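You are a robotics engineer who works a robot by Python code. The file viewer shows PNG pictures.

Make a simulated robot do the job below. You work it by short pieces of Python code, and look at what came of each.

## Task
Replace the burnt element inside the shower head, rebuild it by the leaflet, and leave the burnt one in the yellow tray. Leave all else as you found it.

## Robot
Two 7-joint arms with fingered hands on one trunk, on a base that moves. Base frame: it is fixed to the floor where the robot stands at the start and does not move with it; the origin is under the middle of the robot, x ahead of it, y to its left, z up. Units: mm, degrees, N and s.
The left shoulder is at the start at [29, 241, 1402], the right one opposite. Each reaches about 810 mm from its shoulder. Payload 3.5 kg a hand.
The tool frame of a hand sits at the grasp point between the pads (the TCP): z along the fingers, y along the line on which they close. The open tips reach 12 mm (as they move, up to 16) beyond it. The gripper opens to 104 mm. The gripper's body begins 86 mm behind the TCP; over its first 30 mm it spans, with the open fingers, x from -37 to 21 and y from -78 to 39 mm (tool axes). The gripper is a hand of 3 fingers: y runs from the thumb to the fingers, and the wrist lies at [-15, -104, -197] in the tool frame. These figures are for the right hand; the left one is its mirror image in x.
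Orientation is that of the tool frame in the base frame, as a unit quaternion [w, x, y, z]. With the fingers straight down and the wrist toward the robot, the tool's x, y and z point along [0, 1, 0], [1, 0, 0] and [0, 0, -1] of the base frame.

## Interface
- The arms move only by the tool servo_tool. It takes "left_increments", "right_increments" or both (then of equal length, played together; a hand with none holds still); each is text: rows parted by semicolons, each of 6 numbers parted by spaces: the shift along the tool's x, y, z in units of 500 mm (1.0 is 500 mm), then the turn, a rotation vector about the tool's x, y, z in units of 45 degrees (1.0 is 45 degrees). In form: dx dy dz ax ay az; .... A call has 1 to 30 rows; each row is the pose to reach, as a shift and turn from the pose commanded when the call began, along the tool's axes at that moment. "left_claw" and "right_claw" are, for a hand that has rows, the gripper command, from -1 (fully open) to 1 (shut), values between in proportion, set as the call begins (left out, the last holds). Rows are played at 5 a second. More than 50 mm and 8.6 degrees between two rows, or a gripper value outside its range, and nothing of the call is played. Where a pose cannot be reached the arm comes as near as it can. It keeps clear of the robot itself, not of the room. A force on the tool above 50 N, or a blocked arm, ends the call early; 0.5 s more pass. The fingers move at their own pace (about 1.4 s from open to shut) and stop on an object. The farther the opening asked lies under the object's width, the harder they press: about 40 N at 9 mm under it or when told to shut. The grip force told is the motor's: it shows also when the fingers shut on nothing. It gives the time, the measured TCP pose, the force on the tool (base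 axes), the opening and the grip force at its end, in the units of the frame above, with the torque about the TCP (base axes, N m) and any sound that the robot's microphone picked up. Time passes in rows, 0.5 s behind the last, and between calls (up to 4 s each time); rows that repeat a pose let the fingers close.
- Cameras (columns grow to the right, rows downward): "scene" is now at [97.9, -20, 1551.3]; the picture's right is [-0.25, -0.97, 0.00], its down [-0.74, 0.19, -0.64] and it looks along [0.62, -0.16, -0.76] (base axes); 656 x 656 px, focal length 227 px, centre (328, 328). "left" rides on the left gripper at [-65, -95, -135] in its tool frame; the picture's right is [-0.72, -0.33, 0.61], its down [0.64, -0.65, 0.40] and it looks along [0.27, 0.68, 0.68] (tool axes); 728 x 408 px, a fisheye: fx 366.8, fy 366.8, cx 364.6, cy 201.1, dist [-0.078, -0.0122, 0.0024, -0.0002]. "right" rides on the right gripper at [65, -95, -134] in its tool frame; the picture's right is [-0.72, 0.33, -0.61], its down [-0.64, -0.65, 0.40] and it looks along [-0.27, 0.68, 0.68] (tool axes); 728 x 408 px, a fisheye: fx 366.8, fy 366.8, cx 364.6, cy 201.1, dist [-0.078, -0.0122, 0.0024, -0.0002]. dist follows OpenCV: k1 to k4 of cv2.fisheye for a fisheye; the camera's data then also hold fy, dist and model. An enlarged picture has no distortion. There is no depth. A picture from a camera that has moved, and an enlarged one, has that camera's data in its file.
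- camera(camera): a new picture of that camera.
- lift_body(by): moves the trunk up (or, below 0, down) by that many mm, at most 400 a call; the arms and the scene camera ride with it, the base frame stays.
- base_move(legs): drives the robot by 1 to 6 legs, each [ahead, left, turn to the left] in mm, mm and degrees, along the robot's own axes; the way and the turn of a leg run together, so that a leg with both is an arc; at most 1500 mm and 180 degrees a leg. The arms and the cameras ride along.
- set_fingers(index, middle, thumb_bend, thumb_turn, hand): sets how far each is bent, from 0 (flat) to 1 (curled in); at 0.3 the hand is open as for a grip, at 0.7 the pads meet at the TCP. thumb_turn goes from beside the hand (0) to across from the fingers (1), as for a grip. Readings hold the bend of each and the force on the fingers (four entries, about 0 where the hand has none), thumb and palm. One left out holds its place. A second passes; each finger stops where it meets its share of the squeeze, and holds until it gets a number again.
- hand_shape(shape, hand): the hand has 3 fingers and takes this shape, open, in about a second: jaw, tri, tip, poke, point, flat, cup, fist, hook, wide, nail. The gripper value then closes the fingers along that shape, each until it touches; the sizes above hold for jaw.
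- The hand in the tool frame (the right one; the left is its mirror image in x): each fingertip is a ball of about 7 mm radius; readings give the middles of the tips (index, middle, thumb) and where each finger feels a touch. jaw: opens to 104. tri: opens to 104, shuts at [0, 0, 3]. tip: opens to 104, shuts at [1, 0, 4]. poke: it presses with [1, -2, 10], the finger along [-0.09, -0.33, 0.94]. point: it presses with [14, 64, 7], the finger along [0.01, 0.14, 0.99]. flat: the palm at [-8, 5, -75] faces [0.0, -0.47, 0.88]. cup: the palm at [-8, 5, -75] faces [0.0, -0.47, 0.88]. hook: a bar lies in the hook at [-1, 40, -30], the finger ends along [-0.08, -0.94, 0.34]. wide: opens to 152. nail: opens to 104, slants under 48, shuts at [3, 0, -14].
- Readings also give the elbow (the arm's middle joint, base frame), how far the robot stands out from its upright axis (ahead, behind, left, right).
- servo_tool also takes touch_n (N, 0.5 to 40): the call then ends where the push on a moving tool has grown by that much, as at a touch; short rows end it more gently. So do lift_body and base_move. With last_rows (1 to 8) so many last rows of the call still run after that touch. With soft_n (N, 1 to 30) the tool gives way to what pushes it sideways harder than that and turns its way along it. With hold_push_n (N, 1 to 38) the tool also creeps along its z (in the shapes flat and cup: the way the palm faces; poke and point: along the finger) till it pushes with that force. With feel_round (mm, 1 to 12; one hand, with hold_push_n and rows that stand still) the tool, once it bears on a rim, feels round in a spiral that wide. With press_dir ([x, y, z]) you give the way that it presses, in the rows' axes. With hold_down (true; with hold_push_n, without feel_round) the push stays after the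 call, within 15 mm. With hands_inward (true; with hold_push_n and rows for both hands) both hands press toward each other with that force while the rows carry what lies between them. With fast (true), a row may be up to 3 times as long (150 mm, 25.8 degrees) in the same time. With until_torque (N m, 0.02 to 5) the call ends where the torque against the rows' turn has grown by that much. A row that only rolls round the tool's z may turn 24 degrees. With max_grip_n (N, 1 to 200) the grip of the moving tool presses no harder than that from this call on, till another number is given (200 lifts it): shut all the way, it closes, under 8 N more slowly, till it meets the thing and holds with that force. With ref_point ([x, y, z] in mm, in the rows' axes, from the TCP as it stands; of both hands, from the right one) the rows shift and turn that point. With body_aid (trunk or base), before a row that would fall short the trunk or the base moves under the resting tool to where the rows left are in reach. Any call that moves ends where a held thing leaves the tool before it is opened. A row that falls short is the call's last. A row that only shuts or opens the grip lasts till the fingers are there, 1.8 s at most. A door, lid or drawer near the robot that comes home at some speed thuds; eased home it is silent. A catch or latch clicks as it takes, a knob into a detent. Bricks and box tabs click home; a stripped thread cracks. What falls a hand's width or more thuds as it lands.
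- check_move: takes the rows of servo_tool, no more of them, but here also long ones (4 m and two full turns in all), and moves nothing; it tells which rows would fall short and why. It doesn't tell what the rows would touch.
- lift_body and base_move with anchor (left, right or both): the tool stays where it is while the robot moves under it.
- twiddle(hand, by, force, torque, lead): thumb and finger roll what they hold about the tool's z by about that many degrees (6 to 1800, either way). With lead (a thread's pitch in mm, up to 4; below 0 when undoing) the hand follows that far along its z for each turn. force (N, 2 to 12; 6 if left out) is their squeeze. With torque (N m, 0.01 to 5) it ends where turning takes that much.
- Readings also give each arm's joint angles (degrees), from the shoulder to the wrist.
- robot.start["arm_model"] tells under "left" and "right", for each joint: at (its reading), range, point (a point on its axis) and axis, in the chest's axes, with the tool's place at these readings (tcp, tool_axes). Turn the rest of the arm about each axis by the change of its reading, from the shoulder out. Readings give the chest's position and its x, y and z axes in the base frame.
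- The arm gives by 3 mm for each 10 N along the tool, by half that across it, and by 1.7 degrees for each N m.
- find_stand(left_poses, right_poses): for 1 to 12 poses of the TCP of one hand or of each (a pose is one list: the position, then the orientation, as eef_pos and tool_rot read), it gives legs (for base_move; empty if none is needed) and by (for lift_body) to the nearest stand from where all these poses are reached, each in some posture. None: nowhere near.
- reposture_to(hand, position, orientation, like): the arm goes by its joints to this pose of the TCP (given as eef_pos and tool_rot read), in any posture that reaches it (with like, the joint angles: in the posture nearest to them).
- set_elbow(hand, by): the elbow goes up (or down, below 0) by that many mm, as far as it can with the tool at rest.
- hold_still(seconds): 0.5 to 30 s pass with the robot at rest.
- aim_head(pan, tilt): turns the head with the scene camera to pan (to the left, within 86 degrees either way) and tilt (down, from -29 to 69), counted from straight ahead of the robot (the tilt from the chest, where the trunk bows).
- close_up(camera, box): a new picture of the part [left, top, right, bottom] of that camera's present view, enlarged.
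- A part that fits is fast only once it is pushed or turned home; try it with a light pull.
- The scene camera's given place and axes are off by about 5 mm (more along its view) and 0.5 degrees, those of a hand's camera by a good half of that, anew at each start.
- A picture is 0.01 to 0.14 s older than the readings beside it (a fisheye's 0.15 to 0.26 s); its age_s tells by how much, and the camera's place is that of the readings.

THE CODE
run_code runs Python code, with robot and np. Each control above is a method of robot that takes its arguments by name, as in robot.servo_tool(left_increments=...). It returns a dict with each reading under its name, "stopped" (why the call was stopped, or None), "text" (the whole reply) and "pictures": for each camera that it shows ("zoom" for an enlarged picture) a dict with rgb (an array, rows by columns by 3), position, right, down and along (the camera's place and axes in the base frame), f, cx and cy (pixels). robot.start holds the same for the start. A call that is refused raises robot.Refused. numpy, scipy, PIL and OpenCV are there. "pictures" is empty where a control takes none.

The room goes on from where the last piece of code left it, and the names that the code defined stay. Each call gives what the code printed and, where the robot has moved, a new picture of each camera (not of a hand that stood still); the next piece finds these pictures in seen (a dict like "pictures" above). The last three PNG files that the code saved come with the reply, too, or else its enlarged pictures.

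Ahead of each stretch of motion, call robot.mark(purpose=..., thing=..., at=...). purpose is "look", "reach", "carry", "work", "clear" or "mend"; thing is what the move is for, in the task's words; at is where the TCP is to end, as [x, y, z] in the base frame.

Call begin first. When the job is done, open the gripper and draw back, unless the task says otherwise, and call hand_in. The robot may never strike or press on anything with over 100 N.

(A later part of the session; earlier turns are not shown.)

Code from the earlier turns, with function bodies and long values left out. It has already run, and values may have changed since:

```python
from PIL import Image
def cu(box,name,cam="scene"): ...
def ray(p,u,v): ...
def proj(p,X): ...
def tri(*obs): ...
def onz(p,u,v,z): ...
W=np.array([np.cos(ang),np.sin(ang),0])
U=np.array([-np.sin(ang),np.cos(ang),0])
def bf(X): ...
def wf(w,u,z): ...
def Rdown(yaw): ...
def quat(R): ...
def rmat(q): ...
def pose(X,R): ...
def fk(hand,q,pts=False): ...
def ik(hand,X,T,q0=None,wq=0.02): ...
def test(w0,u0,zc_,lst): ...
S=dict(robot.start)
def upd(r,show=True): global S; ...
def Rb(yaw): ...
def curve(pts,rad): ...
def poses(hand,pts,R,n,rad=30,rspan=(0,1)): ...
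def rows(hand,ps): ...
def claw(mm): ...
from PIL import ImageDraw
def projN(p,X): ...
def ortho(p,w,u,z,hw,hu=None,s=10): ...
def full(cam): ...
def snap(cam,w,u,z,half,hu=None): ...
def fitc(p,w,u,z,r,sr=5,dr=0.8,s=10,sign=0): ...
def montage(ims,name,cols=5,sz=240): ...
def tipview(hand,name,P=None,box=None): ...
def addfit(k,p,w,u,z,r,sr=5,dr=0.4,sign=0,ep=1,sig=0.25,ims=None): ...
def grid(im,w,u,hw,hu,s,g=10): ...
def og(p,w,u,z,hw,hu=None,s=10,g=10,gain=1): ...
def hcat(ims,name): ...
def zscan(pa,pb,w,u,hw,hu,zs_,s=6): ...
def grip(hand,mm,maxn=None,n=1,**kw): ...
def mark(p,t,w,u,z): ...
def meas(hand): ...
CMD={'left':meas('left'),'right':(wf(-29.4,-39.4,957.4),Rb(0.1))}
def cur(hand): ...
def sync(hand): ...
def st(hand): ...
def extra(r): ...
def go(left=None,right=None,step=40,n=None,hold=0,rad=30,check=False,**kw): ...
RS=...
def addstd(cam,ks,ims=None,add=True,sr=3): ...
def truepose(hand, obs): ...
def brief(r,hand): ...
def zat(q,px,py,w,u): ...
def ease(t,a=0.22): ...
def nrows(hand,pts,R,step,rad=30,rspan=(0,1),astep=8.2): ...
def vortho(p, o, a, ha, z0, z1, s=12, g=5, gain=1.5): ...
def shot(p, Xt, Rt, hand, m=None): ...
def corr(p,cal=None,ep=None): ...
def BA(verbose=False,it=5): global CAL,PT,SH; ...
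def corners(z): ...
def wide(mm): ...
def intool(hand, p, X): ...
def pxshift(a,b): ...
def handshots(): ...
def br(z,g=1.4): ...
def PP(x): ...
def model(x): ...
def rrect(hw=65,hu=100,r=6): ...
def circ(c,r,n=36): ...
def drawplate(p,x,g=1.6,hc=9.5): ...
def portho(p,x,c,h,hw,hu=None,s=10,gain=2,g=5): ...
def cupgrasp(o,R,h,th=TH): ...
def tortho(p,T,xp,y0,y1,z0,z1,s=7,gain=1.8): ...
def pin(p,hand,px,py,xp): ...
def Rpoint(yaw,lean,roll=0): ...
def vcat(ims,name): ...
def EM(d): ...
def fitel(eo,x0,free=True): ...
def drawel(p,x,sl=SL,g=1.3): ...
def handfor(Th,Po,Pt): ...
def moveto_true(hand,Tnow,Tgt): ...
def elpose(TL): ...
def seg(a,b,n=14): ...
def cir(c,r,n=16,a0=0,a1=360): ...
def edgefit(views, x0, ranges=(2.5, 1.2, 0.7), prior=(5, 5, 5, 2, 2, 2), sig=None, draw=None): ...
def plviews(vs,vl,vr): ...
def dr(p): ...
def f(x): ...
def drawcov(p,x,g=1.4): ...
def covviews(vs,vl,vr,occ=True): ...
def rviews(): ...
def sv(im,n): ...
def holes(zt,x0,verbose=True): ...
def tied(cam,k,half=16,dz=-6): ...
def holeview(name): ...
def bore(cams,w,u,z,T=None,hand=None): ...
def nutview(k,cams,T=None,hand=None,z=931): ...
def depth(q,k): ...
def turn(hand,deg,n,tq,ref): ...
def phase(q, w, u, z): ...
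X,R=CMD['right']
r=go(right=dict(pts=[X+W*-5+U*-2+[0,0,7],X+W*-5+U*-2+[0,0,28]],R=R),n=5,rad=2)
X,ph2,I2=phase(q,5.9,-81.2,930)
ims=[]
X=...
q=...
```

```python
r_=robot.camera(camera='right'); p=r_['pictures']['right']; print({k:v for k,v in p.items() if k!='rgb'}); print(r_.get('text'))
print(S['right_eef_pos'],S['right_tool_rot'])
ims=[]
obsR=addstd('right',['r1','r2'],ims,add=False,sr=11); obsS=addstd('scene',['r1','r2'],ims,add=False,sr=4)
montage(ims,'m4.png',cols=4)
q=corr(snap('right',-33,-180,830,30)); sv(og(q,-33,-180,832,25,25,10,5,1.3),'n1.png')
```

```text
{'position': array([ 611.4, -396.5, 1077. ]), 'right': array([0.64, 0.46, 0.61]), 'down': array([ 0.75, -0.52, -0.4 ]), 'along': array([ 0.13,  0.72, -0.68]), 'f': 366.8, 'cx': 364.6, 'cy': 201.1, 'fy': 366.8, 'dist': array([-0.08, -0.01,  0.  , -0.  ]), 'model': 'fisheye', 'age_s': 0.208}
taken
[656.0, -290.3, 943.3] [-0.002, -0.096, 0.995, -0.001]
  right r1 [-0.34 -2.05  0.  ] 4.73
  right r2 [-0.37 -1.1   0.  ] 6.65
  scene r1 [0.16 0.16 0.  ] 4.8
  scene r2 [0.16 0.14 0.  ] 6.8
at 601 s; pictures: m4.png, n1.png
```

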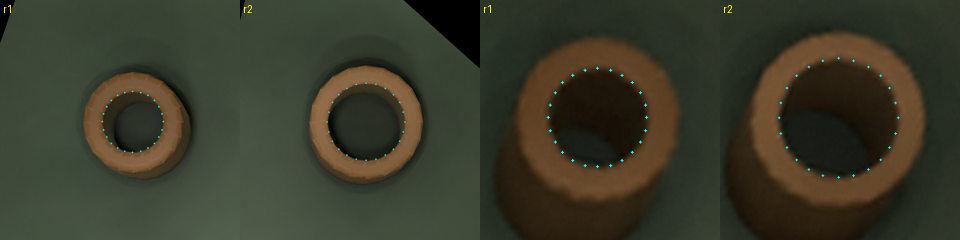

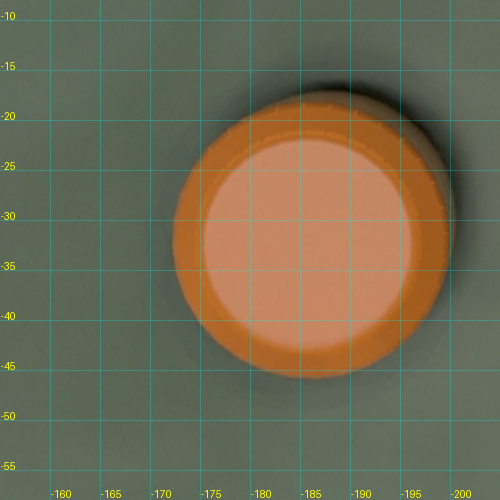

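```python
pr=dict(full('right'),cam='right'); ps=dict(full('scene'),cam='scene')
zr=snap('right',-33,-180,830,30); zs_=snap('scene',-33,-180,830,30)
print({k:v for k,v in zr.items() if k!='rgb'})
ob=[];ims=[]
for p,z0 in ((zr,(-32,-185.5)),(zs_,(-31.5,-176))):
    q=corr(p); X,rr,I=fitc(q,*z0,832,10.8,4,0.6,sign=0); print(X,rr); uv=projN(q,wf(*X)); ob.append((q,*uv)); ims.append(('k',I))
    v=wf(*X)-q['position']; print(' cam',bf(q['position']),'slope',np.array([v@W,v@U])/-v[2])
X,e=tri(*ob); print(bf(X),e)
print(projN(corr(pr),wf(-32,-185.5,832)),projN(corr(pr),wf(-32,-176,832)))
montage(ims,'m4.png',cols=2); hcat([Image.fromarray(zr['rgb']),Image.fromarray(zs_['rgb'])],'n1.png')
```

```text
{'position': array([ 611.4, -396.5, 1077. ]), 'right': array([0.64, 0.46, 0.61]), 'down': array([ 0.75, -0.52, -0.4 ]), 'along': array([ 0.13,  0.72, -0.68]), 'f': 1039.2, 'cx': 1285.0, 'cy': -77.2, 'age_s': 0.208, 'cam': 'right'}
[ -33.85 -181.27  832.  ] 11.922328714299223
 cam [   0.23 -207.13 1081.91] slope [-0.14  0.1 ]
[ -33.25 -177.45  832.  ] 11.347692303497443
 cam [-323.65  -16.47 1478.76] slope [ 0.45 -0.25]
[ -33.21 -179.5   829.93] [1.8, 1.8]
[134.7  303.73] [146.13 300.18]
at 601 s; pictures: m4.png, n1.png
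```

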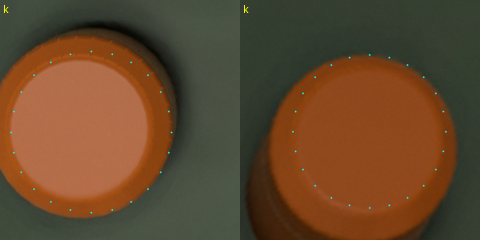

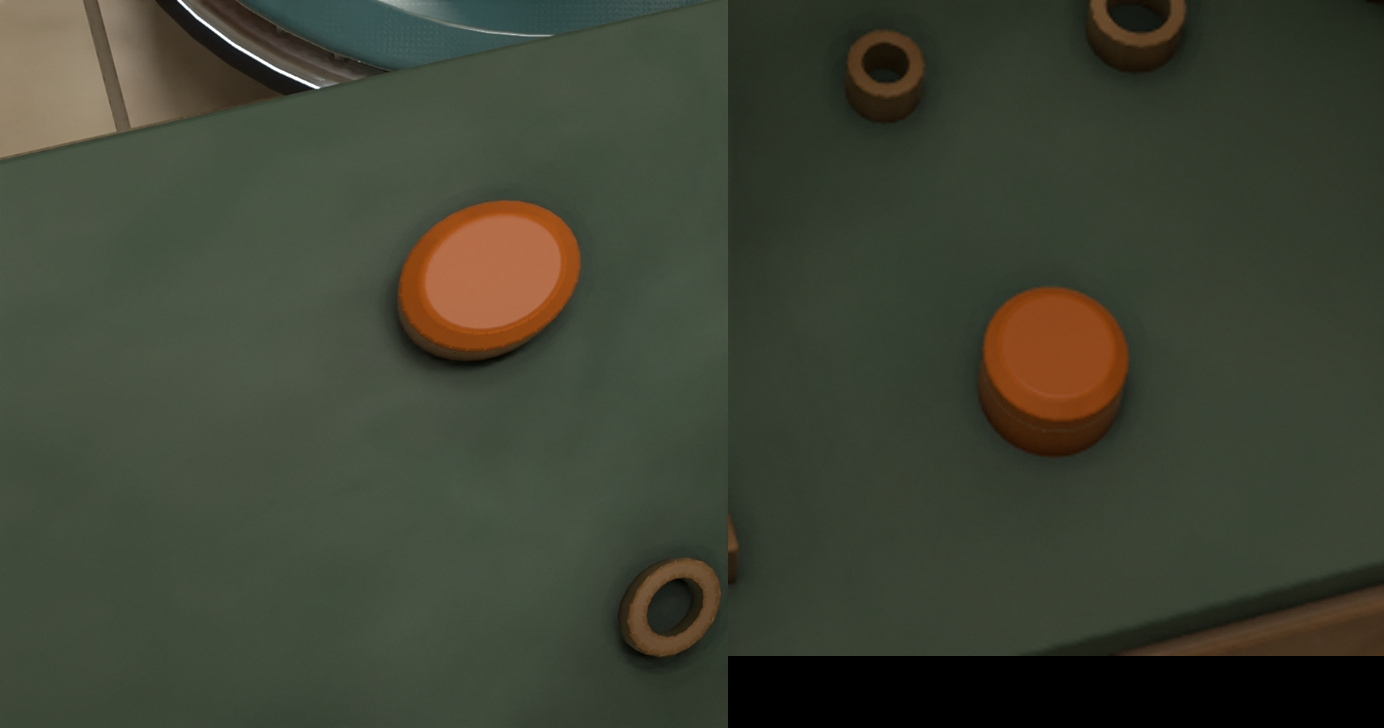

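```python
mark('reach','left black nut',-50.7,291,827.5)
r=upd(robot.hand_shape(shape='tip',hand='left'))
X,R=CMD['right']
r=go(left=dict(pts=[wf(-50.5,290.5,900),wf(-50.5,290.5,856)],R=Rb(-67),mm=42,rspan=(0,0.8)),
     right=dict(pts=[X+[0,0,22],wf(-30,-176,965),wf(-33,-178,900)],R=Rb(30),mm=44,rspan=(0.05,1)),step=25,rad=20)
full('left'); full('scene')
q=corr(snap('left',-50.7,291,824,26)); X,rr,I=fitc(q,-50.7,291,827.5,3.3,4,0.2,sign=1); print(X,rr,'tool',meas('left')[1].T@(wf(*X)-meas('left')[0]),S['left_fingertips']); I.save('n1.png')
```

```text
left t=605.7 bf [-48.6  289.51 856.4 ] cmd [-50.5 290.5 856. ] yaw -67.2 zdir(w,u) -0.1 -0.3 F(w,u,z) [0.53 0.55 0.4 ] T [-0.04, 0.03, 0.02] open 40.9 grip 0.1 ff [0.1, 0.0, 0.0, 0.0, 0.0, 0.0]
right t=605.7 bf [ -32.33 -178.41  899.8 ] cmd [ -33. -178.  900.] yaw 29.8 zdir(w,u) 0.1 0.1 F(w,u,z) [-0.59 -0.14 -0.3 ] T [-0.01, 0.01, 0.06] open 41.6 grip 0.0 ff [0.1, 0.1, 0.0, 0.1, 0.0, 0.0]
[-49.91 289.5  827.5 ] 3.357685819398115 tool [-1.09 -0.61 28.9 ] [[0.5, 28.5, 4.1], [9.5, -4.1, -47.7], [-0.6, -29.5, 3.1]]
at 606 s; pictures: scene, right, left, n1.png
```

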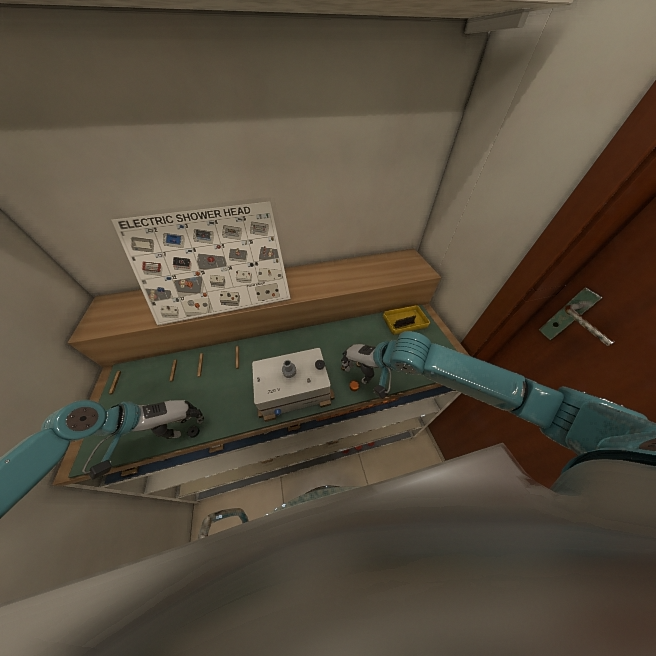

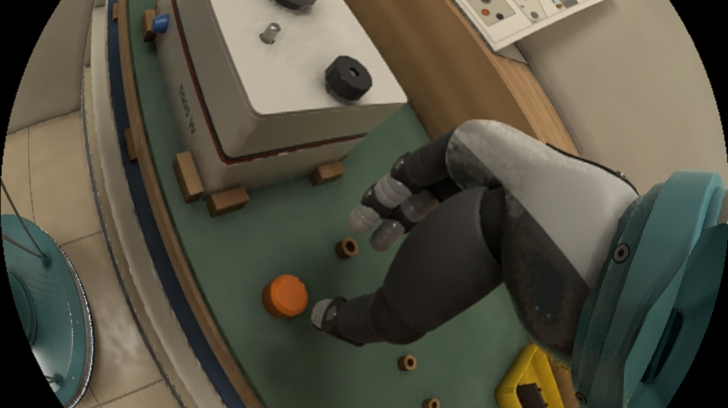

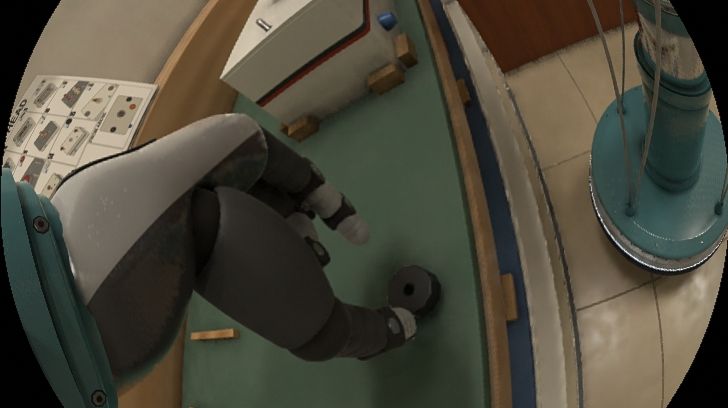

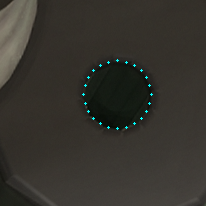

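```python
r=go(left=dict(pts=[wf(-51,290.3,826.4)],R=Rb(-67)),n=3)
r=grip('left',0,15)
full('left'); q=corr(snap('left',-50.7,291,824,26)); X,rr,I=fitc(q,-50.7,291,827.5,3.3,4,0.2,sign=1); print(X,rr,'tool',meas('left')[1].T@(wf(*X)-meas('left')[0]))
assert 20<S['left_gripper_width']<27
X0,R0=CMD['left']
mark('carry','left black nut',6.3,90.8,933)
r=go(left=dict(pts=[X0+[0,0,70],wf(-15,175,965),wf(6,91,965),wf(6,91,948)],R=Rb(-97),rspan=(0.1,0.85)),step=25,rad=25)
print(S['left_fingertips'])
full('scene'); full('left'); full('right')
hcat([br(snap(c,7.4,90.2,936,24),1.7).resize((640,640)) for c in ('scene','left')],'n1.png')
```

```text
left t=606.7 bf [-48.87 288.86 826.2 ] cmd [-51.  290.3 826.4] yaw -67.2 zdir(w,u) -0.1 -0.3 F(w,u,z) [-0.34  0.29  0.  ] T [-0.03, -0.04, 0.0] open 40.9 grip 0.1 ff [0.0, 0.0, 0.0, 0.0, 0.0, 0.0]
  > left_touch: [[-0.3, 12.7, 3.2], -, [1.0, -14.2, 2.6]]
left t=608.2 bf [-48.92 288.73 826.4 ] cmd [-51.  290.3 826.4] yaw -67.2 zdir(w,u) -0.2 -0.2 F(w,u,z) [ 0.15  0.17 -0.3 ] T [-0.04, 0.03, 0.01] open 21.2 grip 14.5 ff [14.7, 0.1, 0.0, 0.0, 14.6, 0.0]
  tips [[0.5, 16.5, 4.3], [8.3, -3.4, -52.8], [0.4, -17.8, 2.9]]
[-49.97 290.14 827.5 ] 3.3282967612800447 tool [-0.43 -1.7  -1.1 ]
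  > left_touch: [[-0.8, 13.1, 4.0], -, [-0.4, -13.1, 3.7]]
left t=611.9 bf [  7.16  90.24 947.9 ] cmd [  6.  91. 948.] yaw -97.1 zdir(w,u) 0.1 -0.1 F(w,u,z) [0.32 0.02 0.2 ] T [0.0, -0.02, 0.04] open 20.1 grip 14.1 ff [13.9, 0.1, 0.1, 0.1, 14.2, 0.1]
[[-0.7, 18.1, 3.5], [8.0, -2.5, -58.8], [0.4, -17.8, 2.9]]
at 612 s; pictures: scene, left, n1.png
```

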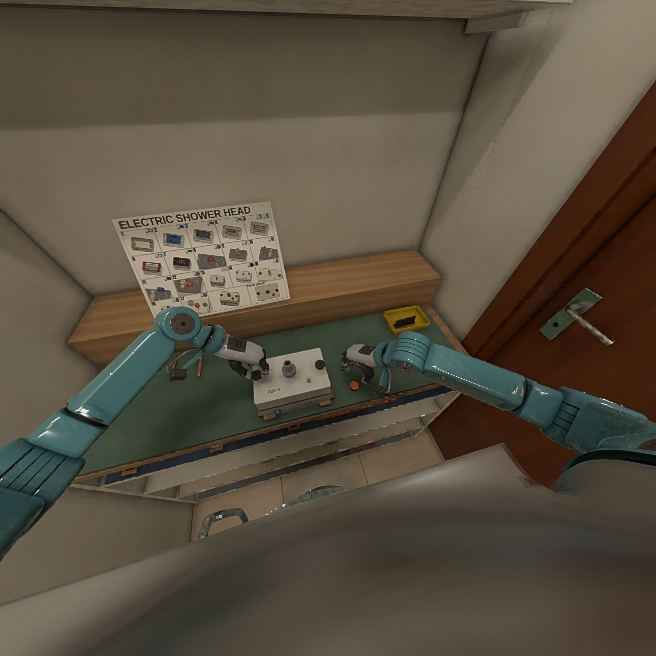

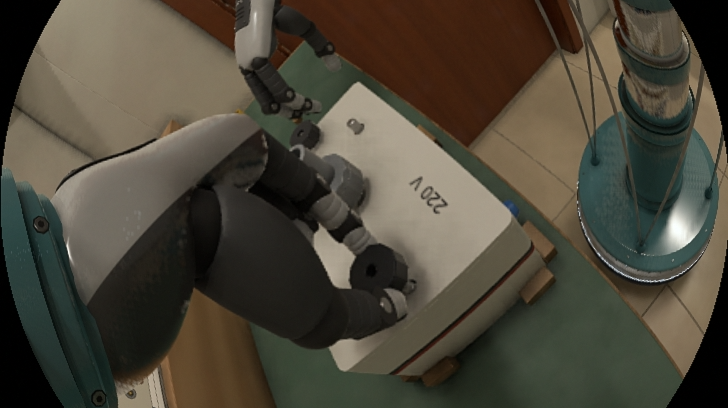

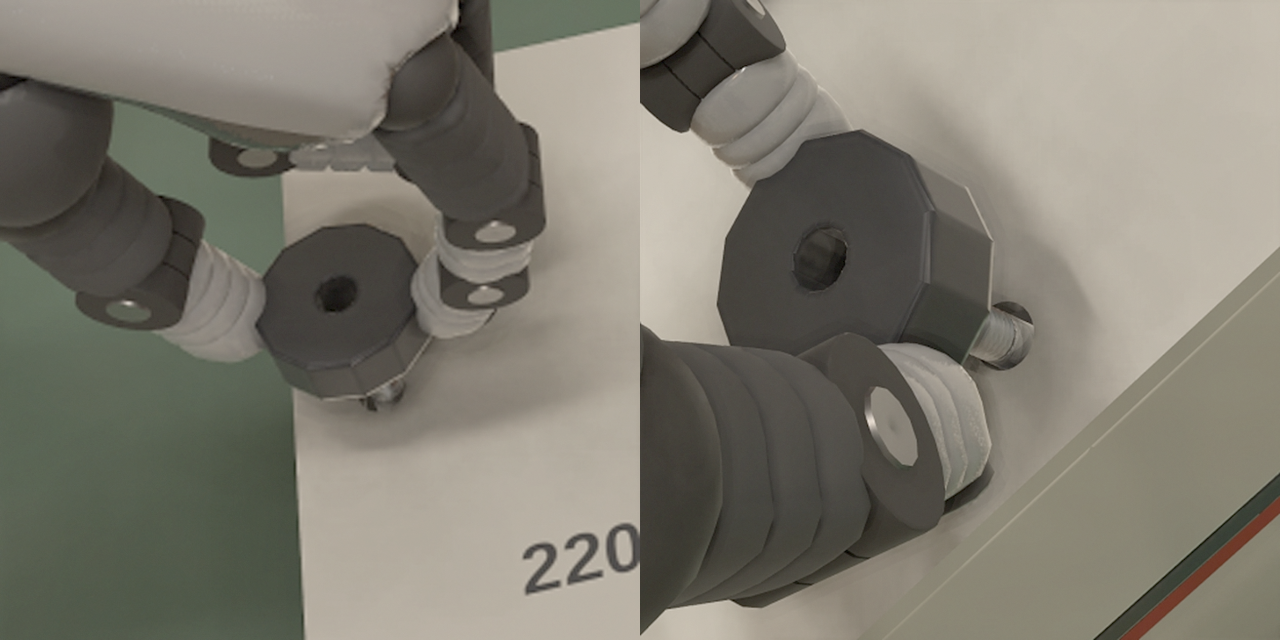

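```python
ims=[]
q=corr(snap('scene',-30.4,-40,926,16)); X,rr,I=fitc(q,-30.4,-40,926,2.85,2,0.1); print('shaft',X,rr); PT['shaft']=X.copy(); RS['shaft']=(2.85,0)
q=corr(snap('scene',6,-80,928.3,16)); X,rr,I=fitc(q,6,-80,928.27,1.97,3,0.1,sign=-1); print('studR',X,rr); PT['studR']=X.copy(); ims.append(('sR',I))
obsL=addstd('left',['shaft','studR'],ims,add=False,sr=5)
TLn=truepose('left',obsL)
Xn=bore(['scene','left'],6.5,91.5,949,TLn,'left'); montage(ims,'m4.png',cols=6)
q=shot(snap('left',7.4,90.2,918,14),*TLn,'left'); im=og(q,7.44,90.25,915,12,12,20,2,1.3); I=Image.fromarray(im) if isinstance(im,np.ndarray) else im
ImageDraw.Draw(I).ellipse([180,180,300,300],outline=(255,0,0))
im=og(snap('scene',7.4,90.2,918,14),7.44,90.25,915,12,12,20,2,1.3); J=Image.fromarray(im) if isinstance(im,np.ndarray) else im
ImageDraw.Draw(J).ellipse([180,180,300,300],outline=(255,0,0)); hcat([I,J],'n2.png')
```

```text
shaft [-30.37 -39.94 926.  ] 2.8460583186805324
studR [  6.5  -80.16 928.27] 1.9840190398859796
  left shaft [ 1.59 -3.42  0.  ] 2.67
  left studR [ 1.76 -3.75  0.  ] 1.61
  true [  5.91  91.63 946.82] cmd [  6.  91. 948.] read [  7.16  90.24 947.9 ] drot [ 0.06 -0.03 -0.04] cost 2.7
  scene [  6.29  90.68 949.  ] 3.45
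  left [  6.94  90.74 949.  ] 3.31
bore [  6.74  90.7  948.74] [0.3, 0.3]
at 612 s; pictures: m4.png, n2.png
```

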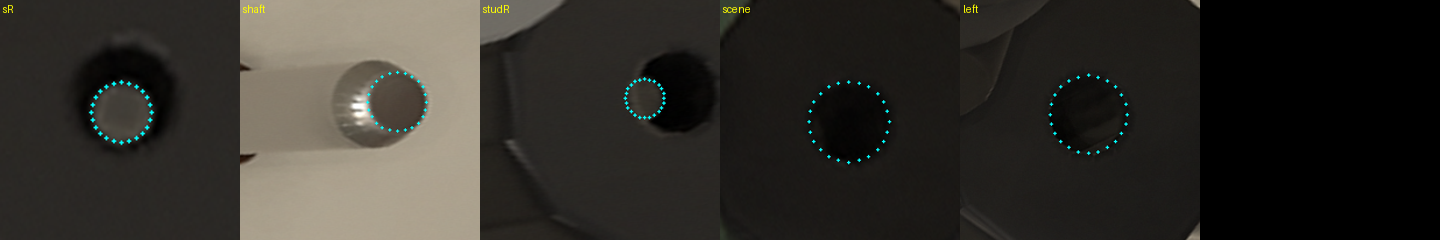

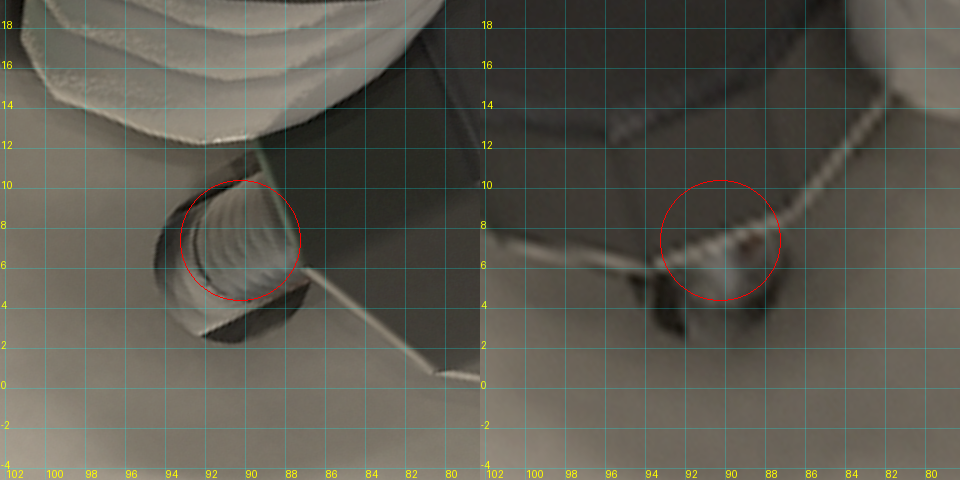

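```python
X,R=CMD['left']; X1=X+W*0.7+U*-0.45
r=go(left=dict(pts=[X1+[0,0,-2],X1+[0,0,-17.5]],R=R),n=7,rad=0.3,touch_n=2.5)
print(S['left_fingertips'])
full('scene'); full('left')
hcat([br(snap(c,7.4,90.2,928,24),1.7).resize((640,640)) for c in ('scene','left')],'n1.png')
ims=[]
obsL=addstd('left',['shaft'],ims,add=False,sr=5); TLn=truepose('left',obsL)
Xn=bore(['scene','left'],7.4,90.2,S['left_eef_pos'][2]+0.8,TLn,'left'); montage(ims,'m4.png',cols=6)
```

```text
> left_touch: [[-0.3, 12.1, 4.5], -, [-2.3, -14.4, 2.8]]
left t=613.5 bf [  9.44  89.46 933.6 ] cmd [  6.7   90.55 930.5 ] yaw -97.1 zdir(w,u) 0.1 -0.2 F(w,u,z) [ 0.13 -0.81  2.6 ] T [-0.03, 0.04, -0.01] open 19.9 grip 14.9 ff [14.3, 0.0, 0.0, 0.0, 13.7, 0.0]
[[-0.7, 18.1, 3.5], [8.0, -2.5, -58.8], [-1.8, -19.6, 2.5]]
  left shaft [ 1.69 -1.8   0.  ] 2.65
  true [  8.07  89.75 932.89] cmd [  6.7   90.55 930.5 ] read [  9.44  89.46 933.6 ] drot [ 0.04 -0.03 -0.08] cost 1.7
  scene [  6.85  90.25 934.4 ] 3.31
  left [  6.8   89.38 934.4 ] 3.27
bore [  6.42  90.05 935.22] [0.1, 0.1]
at 614 s; pictures: scene, left, n1.png, m4.png
```

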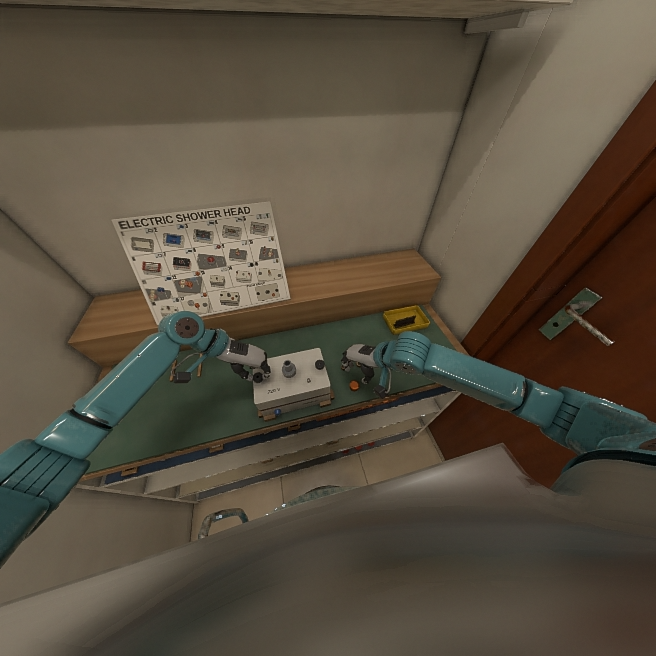

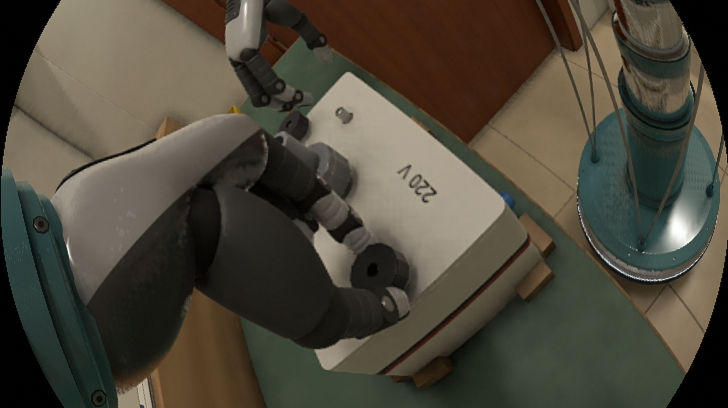

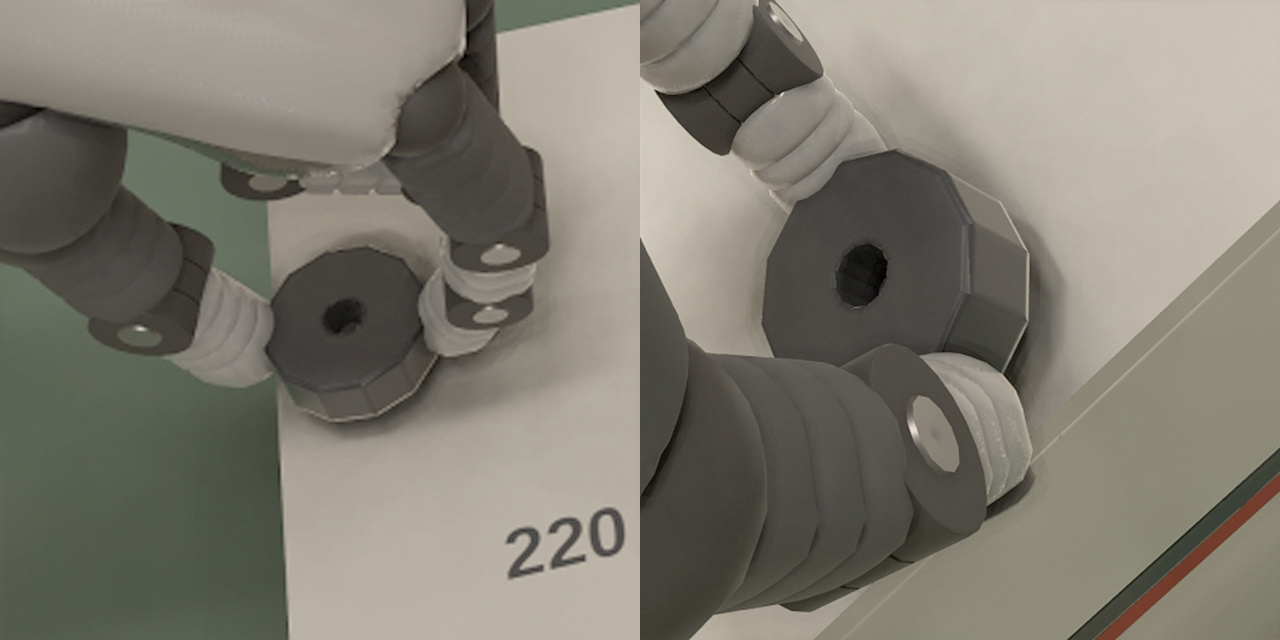

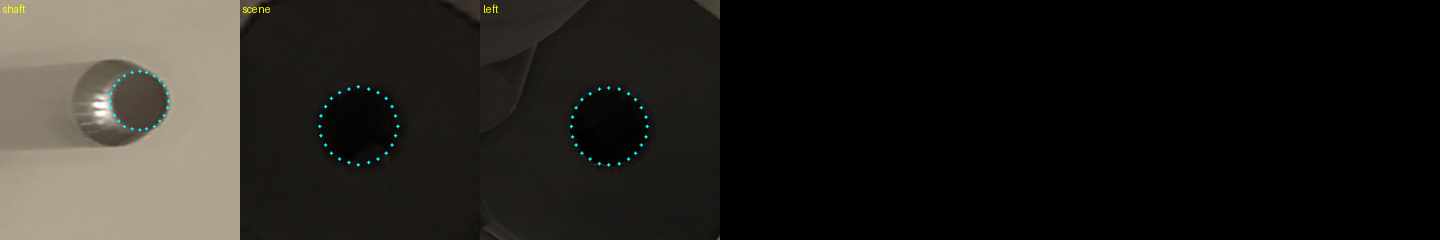

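```python
mark('work','left black nut',7.4,90.2,929)
r=upd(robot.twiddle(hand='left',by=1800,force=10,lead=0.7)); brief(r,'left')
full('scene'); full('left')
hcat([br(snap(c,7.4,90.2,926,28),1.7).resize((640,640)) for c in ('scene','left')],'n1.png')
PT['studL']=np.array([7.44,90.25,927.7]); ims=[]
for c in ('scene','left'):
    q=corr(snap(c,7.4,90.2,927.7,14)); d_=depth(q,'studL'); print(c,d_[:4]); ims.append(br(dict(rgb=np.array(d_[4])),1.8).resize((300,300)))
X,phL0,I=phase(corr(snap('left',7.4,90.2,926,26)),7.4,90.2,929.4); print(X,phL0); ims.append(br(dict(rgb=np.array(I)),1.8)); hcat(ims,'n2.png')
```

```text
> fingers rolled: 1209.0
  > strokes: 30
left t=672.8 bf [  8.78  89.73 930.6 ] cmd [  8.78  89.73 930.6 ] yaw -97.1 zdir(w,u) 0.1 -0.1 F(w,u,z) [ 0.6 -0.4 -0.4] T [-0.01, -0.02, -0.02] open 25.8 grip 0.1 ff [0.0, 0.0, 0.1, 0.0, 0.0, 0.1]
  tips [[-7.8, 20.9, 5.4], [9.0, -3.3, -50.2], [7.4, -21.3, 3.0]] joints [44.1, 25.9, -49.4, 83.2, 77.5, -75.8, -60.4]
scene (np.float64(1.4680951141432492), array([0.95, 0.07]), array([0.6 , 0.19]), np.float64(3.5126053292876946))
left (np.float64(1.7147660450297308), array([ 0.68, -1.3 ]), array([ 0.39, -0.76]), np.float64(3.362864219622945))
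[  7.13  89.42 929.4 ] 13.0
at 673 s; pictures: scene, left, n1.png, n2.png
```

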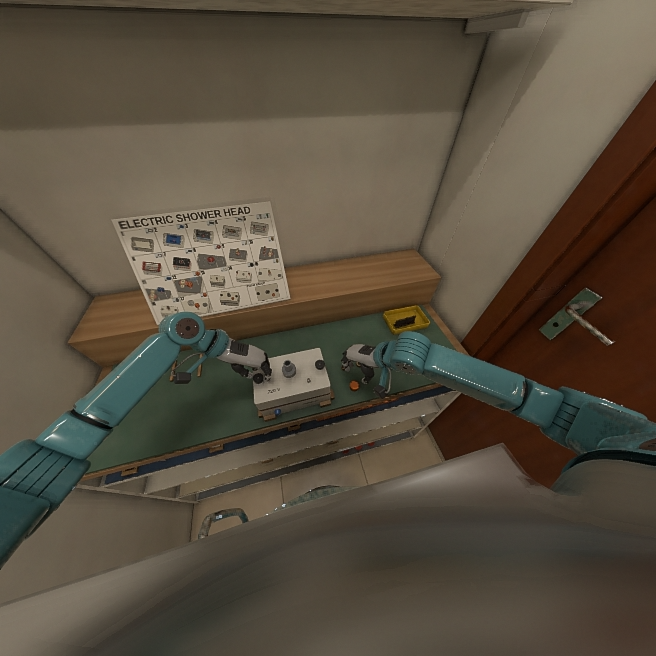

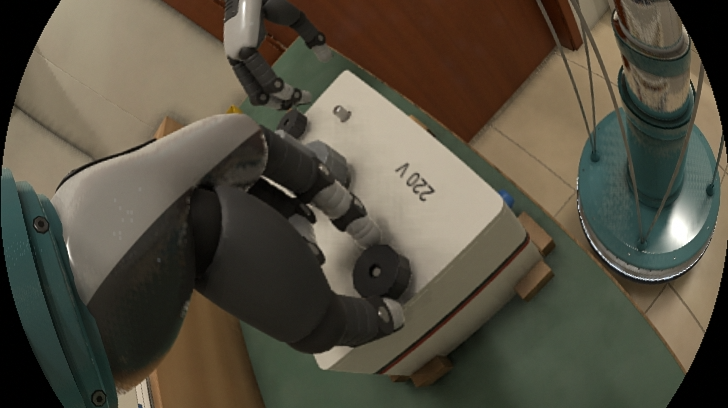

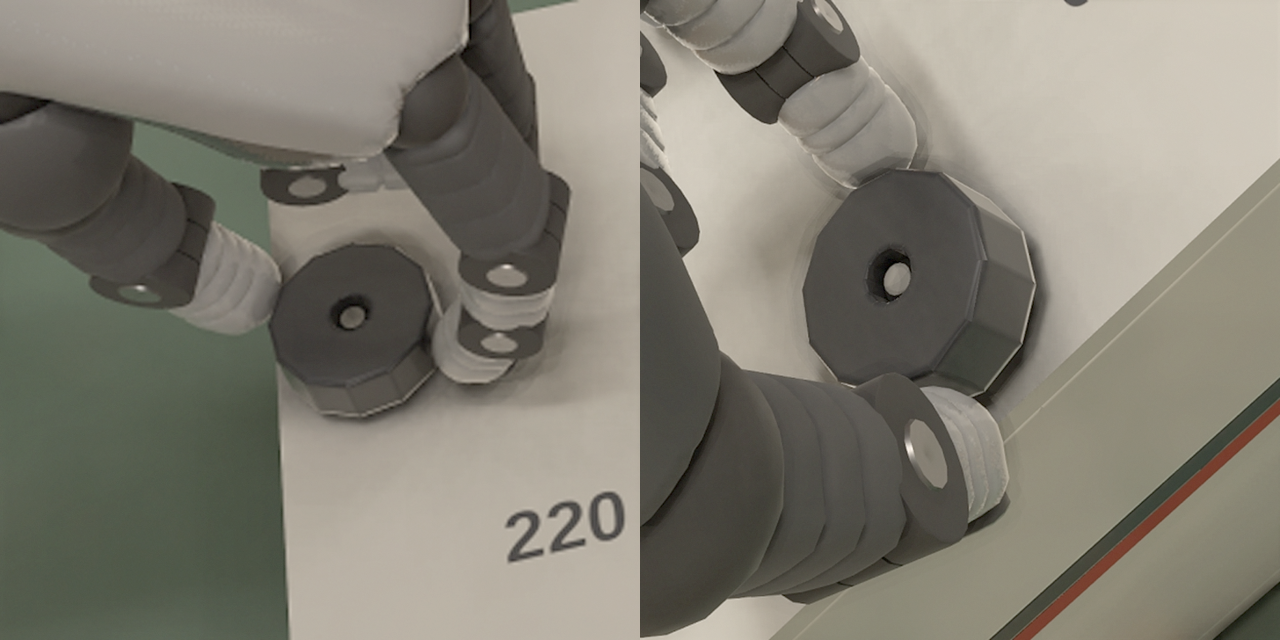

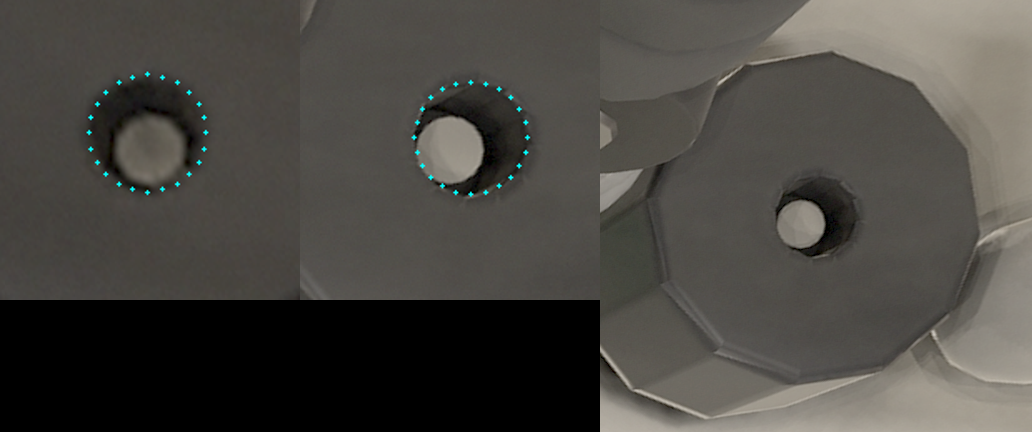

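```python
r=upd(robot.twiddle(hand='left',by=100,force=12,lead=0.5)); brief(r,'left')
full('scene'); full('left'); ims=[]
for c in ('scene','left'):
    q=corr(snap(c,7.4,90.2,927.7,14)); d_=depth(q,'studL'); print(c,d_[:4]); ims.append(br(dict(rgb=np.array(d_[4])),1.8).resize((300,300)))
X,phL1,I=phase(corr(snap('left',7.4,90.2,926,26)),7.4,90.2,929.4); print(X,phL0,phL1); ims.append(br(dict(rgb=np.array(I)),1.8)); hcat(ims,'n2.png')
```

```text
> fingers rolled: 100.0
  > strokes: 6
left t=687.5 bf [  8.54  90.06 932.8 ] cmd [  8.54  90.06 932.8 ] yaw -97.1 zdir(w,u) 0.1 -0.1 F(w,u,z) [ 0.56  0.99 -0.2 ] T [-0.03, 0.0, 0.02] open 29.2 grip 0.1 ff [0.0, 0.1, 0.1, 0.0, 0.0, 0.0]
  tips [[0.2, 23.2, 3.3], [7.6, -2.5, -51.1], [0.5, -22.2, 2.9]] joints [44.1, 26.0, -49.3, 83.5, 77.5, -76.0, -60.2]
scene (np.float64(1.3749506147346902), array([0.91, 0.01]), array([0.6 , 0.19]), np.float64(3.467822830740013))
left (np.float64(1.7098130105795057), array([ 0.71, -1.27]), array([ 0.39, -0.75]), np.float64(3.373195407393144))
[  7.26  88.66 929.4 ] 13.0 7.5
at 688 s; pictures: scene, left, n2.png
```

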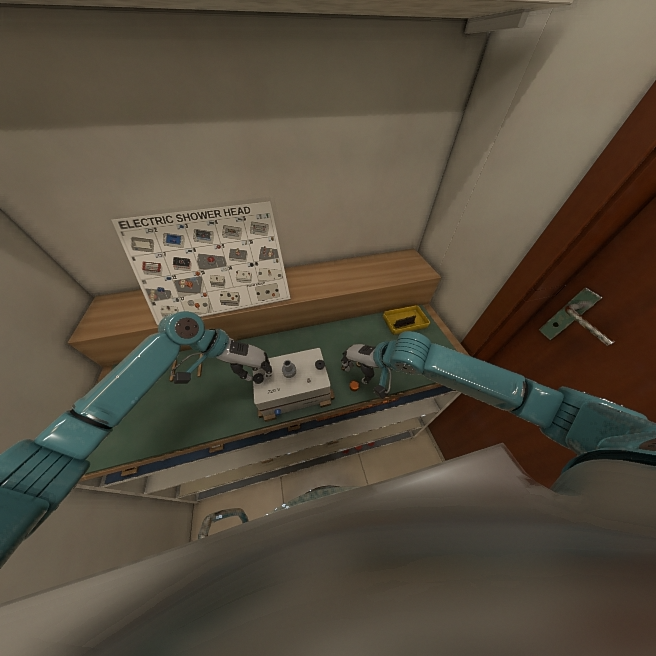

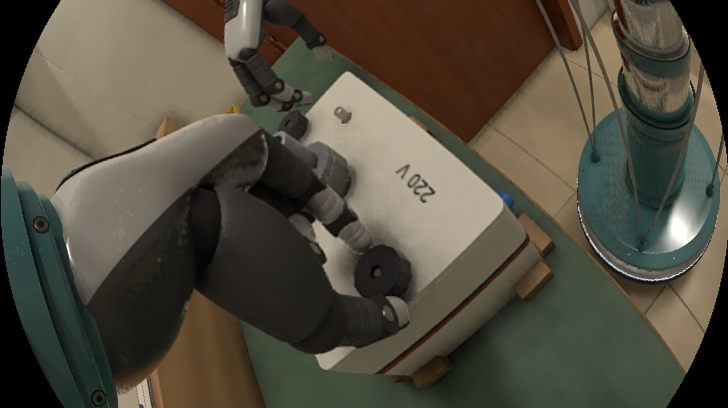

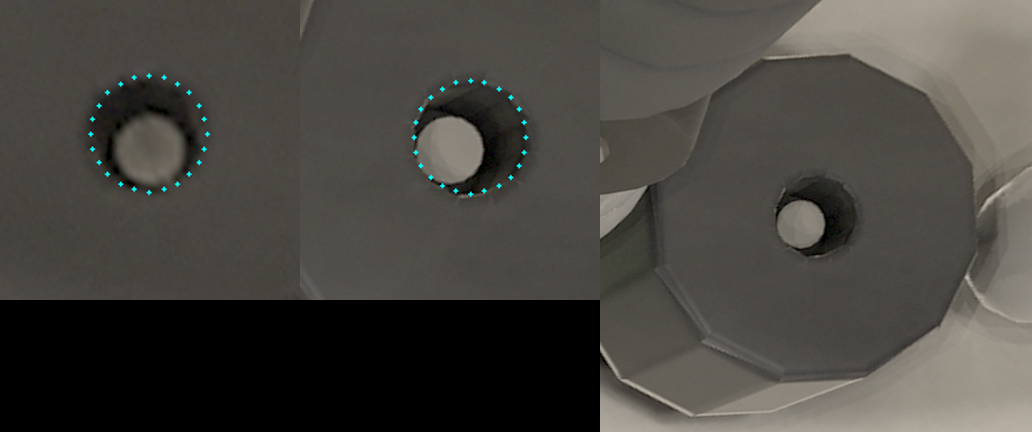

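```python
X,R=CMD['left']
r=go(left=dict(pts=[X+[0,0,-3.2]],R=R),n=1)
r=upd(robot.twiddle(hand='left',by=20,force=12)); brief(r,'left')
full('scene'); full('left'); ims=[]
for c in ('scene','left'):
    q=corr(snap(c,7.4,90.2,927.7,14)); d_=depth(q,'studL'); print(c,d_[:4]); ims.append(br(dict(rgb=np.array(d_[4])),1.8).resize((300,300)))
X,phL2,I=phase(corr(snap('left',7.4,90.2,926,26)),7.4,90.2,929.4); print(X,phL1,phL2); ims.append(br(dict(rgb=np.array(I)),1.8)); hcat(ims,'n2.png')
```

```text
left t=688.1 bf [ 10.21  89.68 929.9 ] cmd [  8.54  90.06 929.6 ] yaw -97.1 zdir(w,u) 0.1 -0.1 F(w,u,z) [ 0.62 -0.17  0.  ] T [-0.02, 0.02, 0.01] open 29.7 grip 0.1 ff [0.0, 0.0, 0.0, 0.0, 0.0, 0.1]
  > fingers rolled: 19.0
  > strokes: 2
left t=695.1 bf [ 10.    89.92 929.6 ] cmd [ 10.    89.92 929.6 ] yaw -97.1 zdir(w,u) 0.1 -0.1 F(w,u,z) [-0.54 -0.01  0.  ] T [0.0, 0.01, -0.02] open 31.1 grip 0.0 ff [0.0, 0.1, 0.1, 0.0, 0.1, 0.0]
  tips [[-1.8, 22.0, 4.0], [9.0, -4.4, -50.1], [1.8, -22.9, 2.7]] joints [43.9, 25.9, -49.4, 83.1, 77.4, -75.7, -60.6]
scene (np.float64(1.4052083600903729), array([0.91, 0.08]), array([0.6 , 0.19]), np.float64(3.4681690973279347))
left (np.float64(1.6870820430907123), array([ 0.69, -1.3 ]), array([ 0.4 , -0.78]), np.float64(3.3637163920139947))
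[  7.08  88.71 929.4 ] 7.5 6.5
at 695 s; pictures: scene, left, n2.png
```

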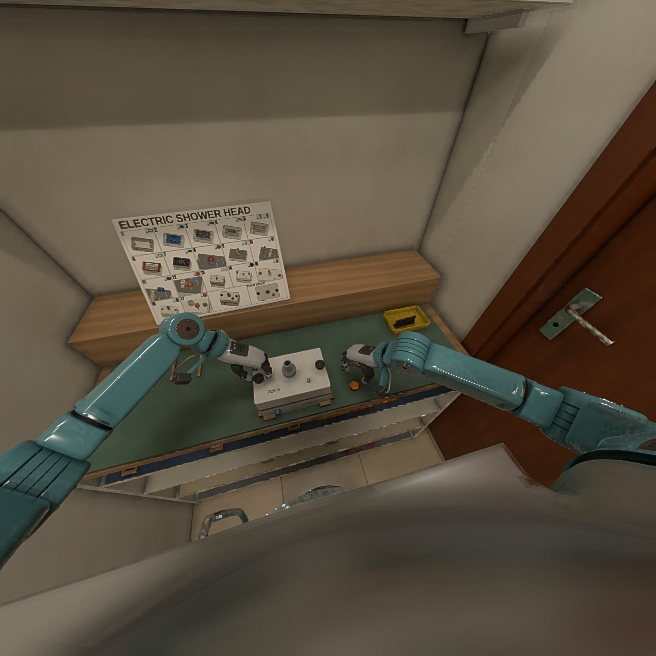

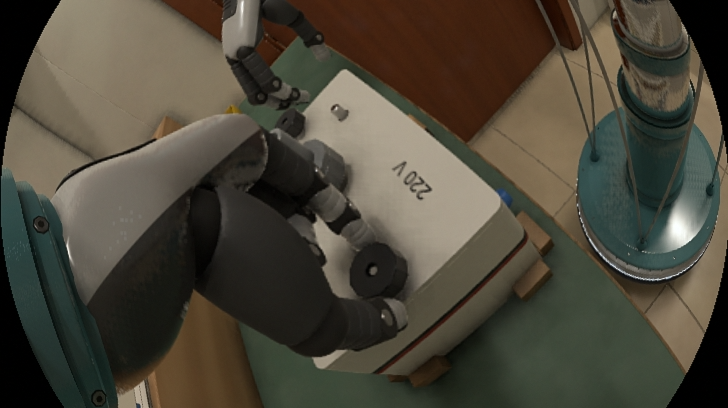

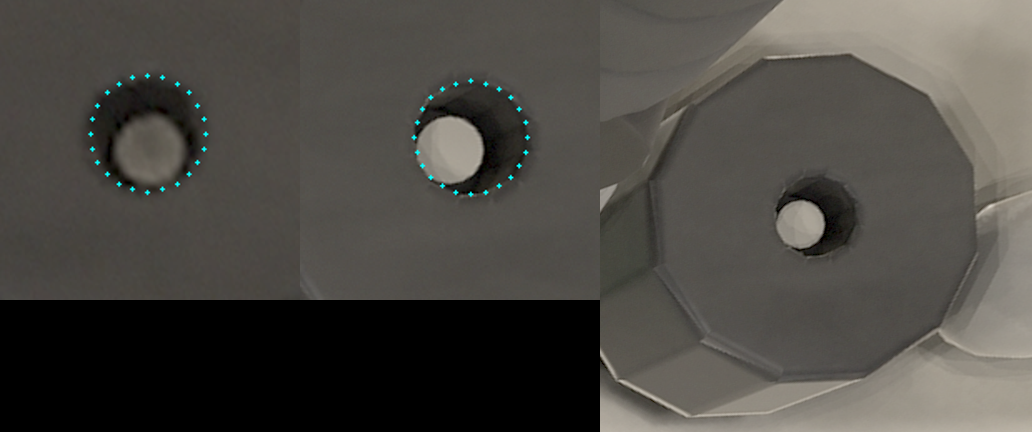

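```python
ims=[]
obsR=addstd('right',['r1','r2','r3'],ims,add=False,sr=4); TRk=truepose('right',obsR)
off=TRk[0]-CMD['right'][0]; print(bf(CMD['right'][0]+off)-bf(CMD['right'][0]))
tg=wf(-32.8,-175.8,825.5)-off; print(bf(tg))
mark('reach','orange knob',*bf(tg))
X,R=CMD['left']
r=go(left=dict(pts=[X+[0,0,48],wf(-20,230,975)],R=Rb(-80),mm=40,rspan=(0.3,1)),
     right=dict(pts=[tg+[0,0,35],tg],R=Rb(0),mm=44,rspan=(0,0.6)),n=11,rad=18)
full('right'); full('scene'); full('left')
q=corr(snap('right',-33.5,-177,826,26)); X,rr,I=fitc(q,-33.5,-177,829,10.8,4,0.5); print(X,rr,'tool',meas('right')[1].T@(wf(*X)-meas('right')[0]),S['right_fingertips']); ims.append(('knob',I))
montage(ims,'m4.png',cols=4); br(snap('right',-33.5,-177,825,35),1.5).save('g1.png')
```

```text
right r1 [ 1.11 -0.07  0.  ] 4.79
  right r2 [1.19 3.88 0.  ] 6.77
  right r3 [ 0.86 -0.06  0.  ] 3.79
  true [ -33.07 -178.3   899.6 ] cmd [ -33. -178.  900.] read [ -32.45 -178.13  899.8 ] drot [0.01 0.03 0.02] cost 25.2
[-0.07 -0.3  -0.4 ]
[ -32.73 -175.5   825.9 ]
left t=697.8 bf [-22.14 230.24 974.1 ] cmd [-20. 230. 975.] yaw -80.3 zdir(w,u) -0.1 -0.0 F(w,u,z) [ 0.6 -0.4  0.3] T [0.03, 0.01, -0.02] open 38.3 grip 0.1 ff [0.1, 0.0, 0.0, 0.1, 0.0, 0.1]
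right t=697.8 bf [ -33.51 -174.57  825.5 ] cmd [ -32.73 -175.5   825.9 ] yaw 0.1 zdir(w,u) 0.2 0.0 F(w,u,z) [ 0.02 -0.32 -0.2 ] T [0.01, -0.01, -0.02] open 41.6 grip 0.1 ff [0.0, 0.0, 0.0, 0.1, 0.0, 0.0]
[ -31.36 -179.74  829.  ] 11.187862864443208 tool [-5.18  2.15 -3.5 ] [[5.9, 27.7, 4.0], [-10.7, 29.4, 4.9], [-0.2, -30.8, 3.1]]
at 698 s; pictures: scene, right, left, m4.png, g1.png
```

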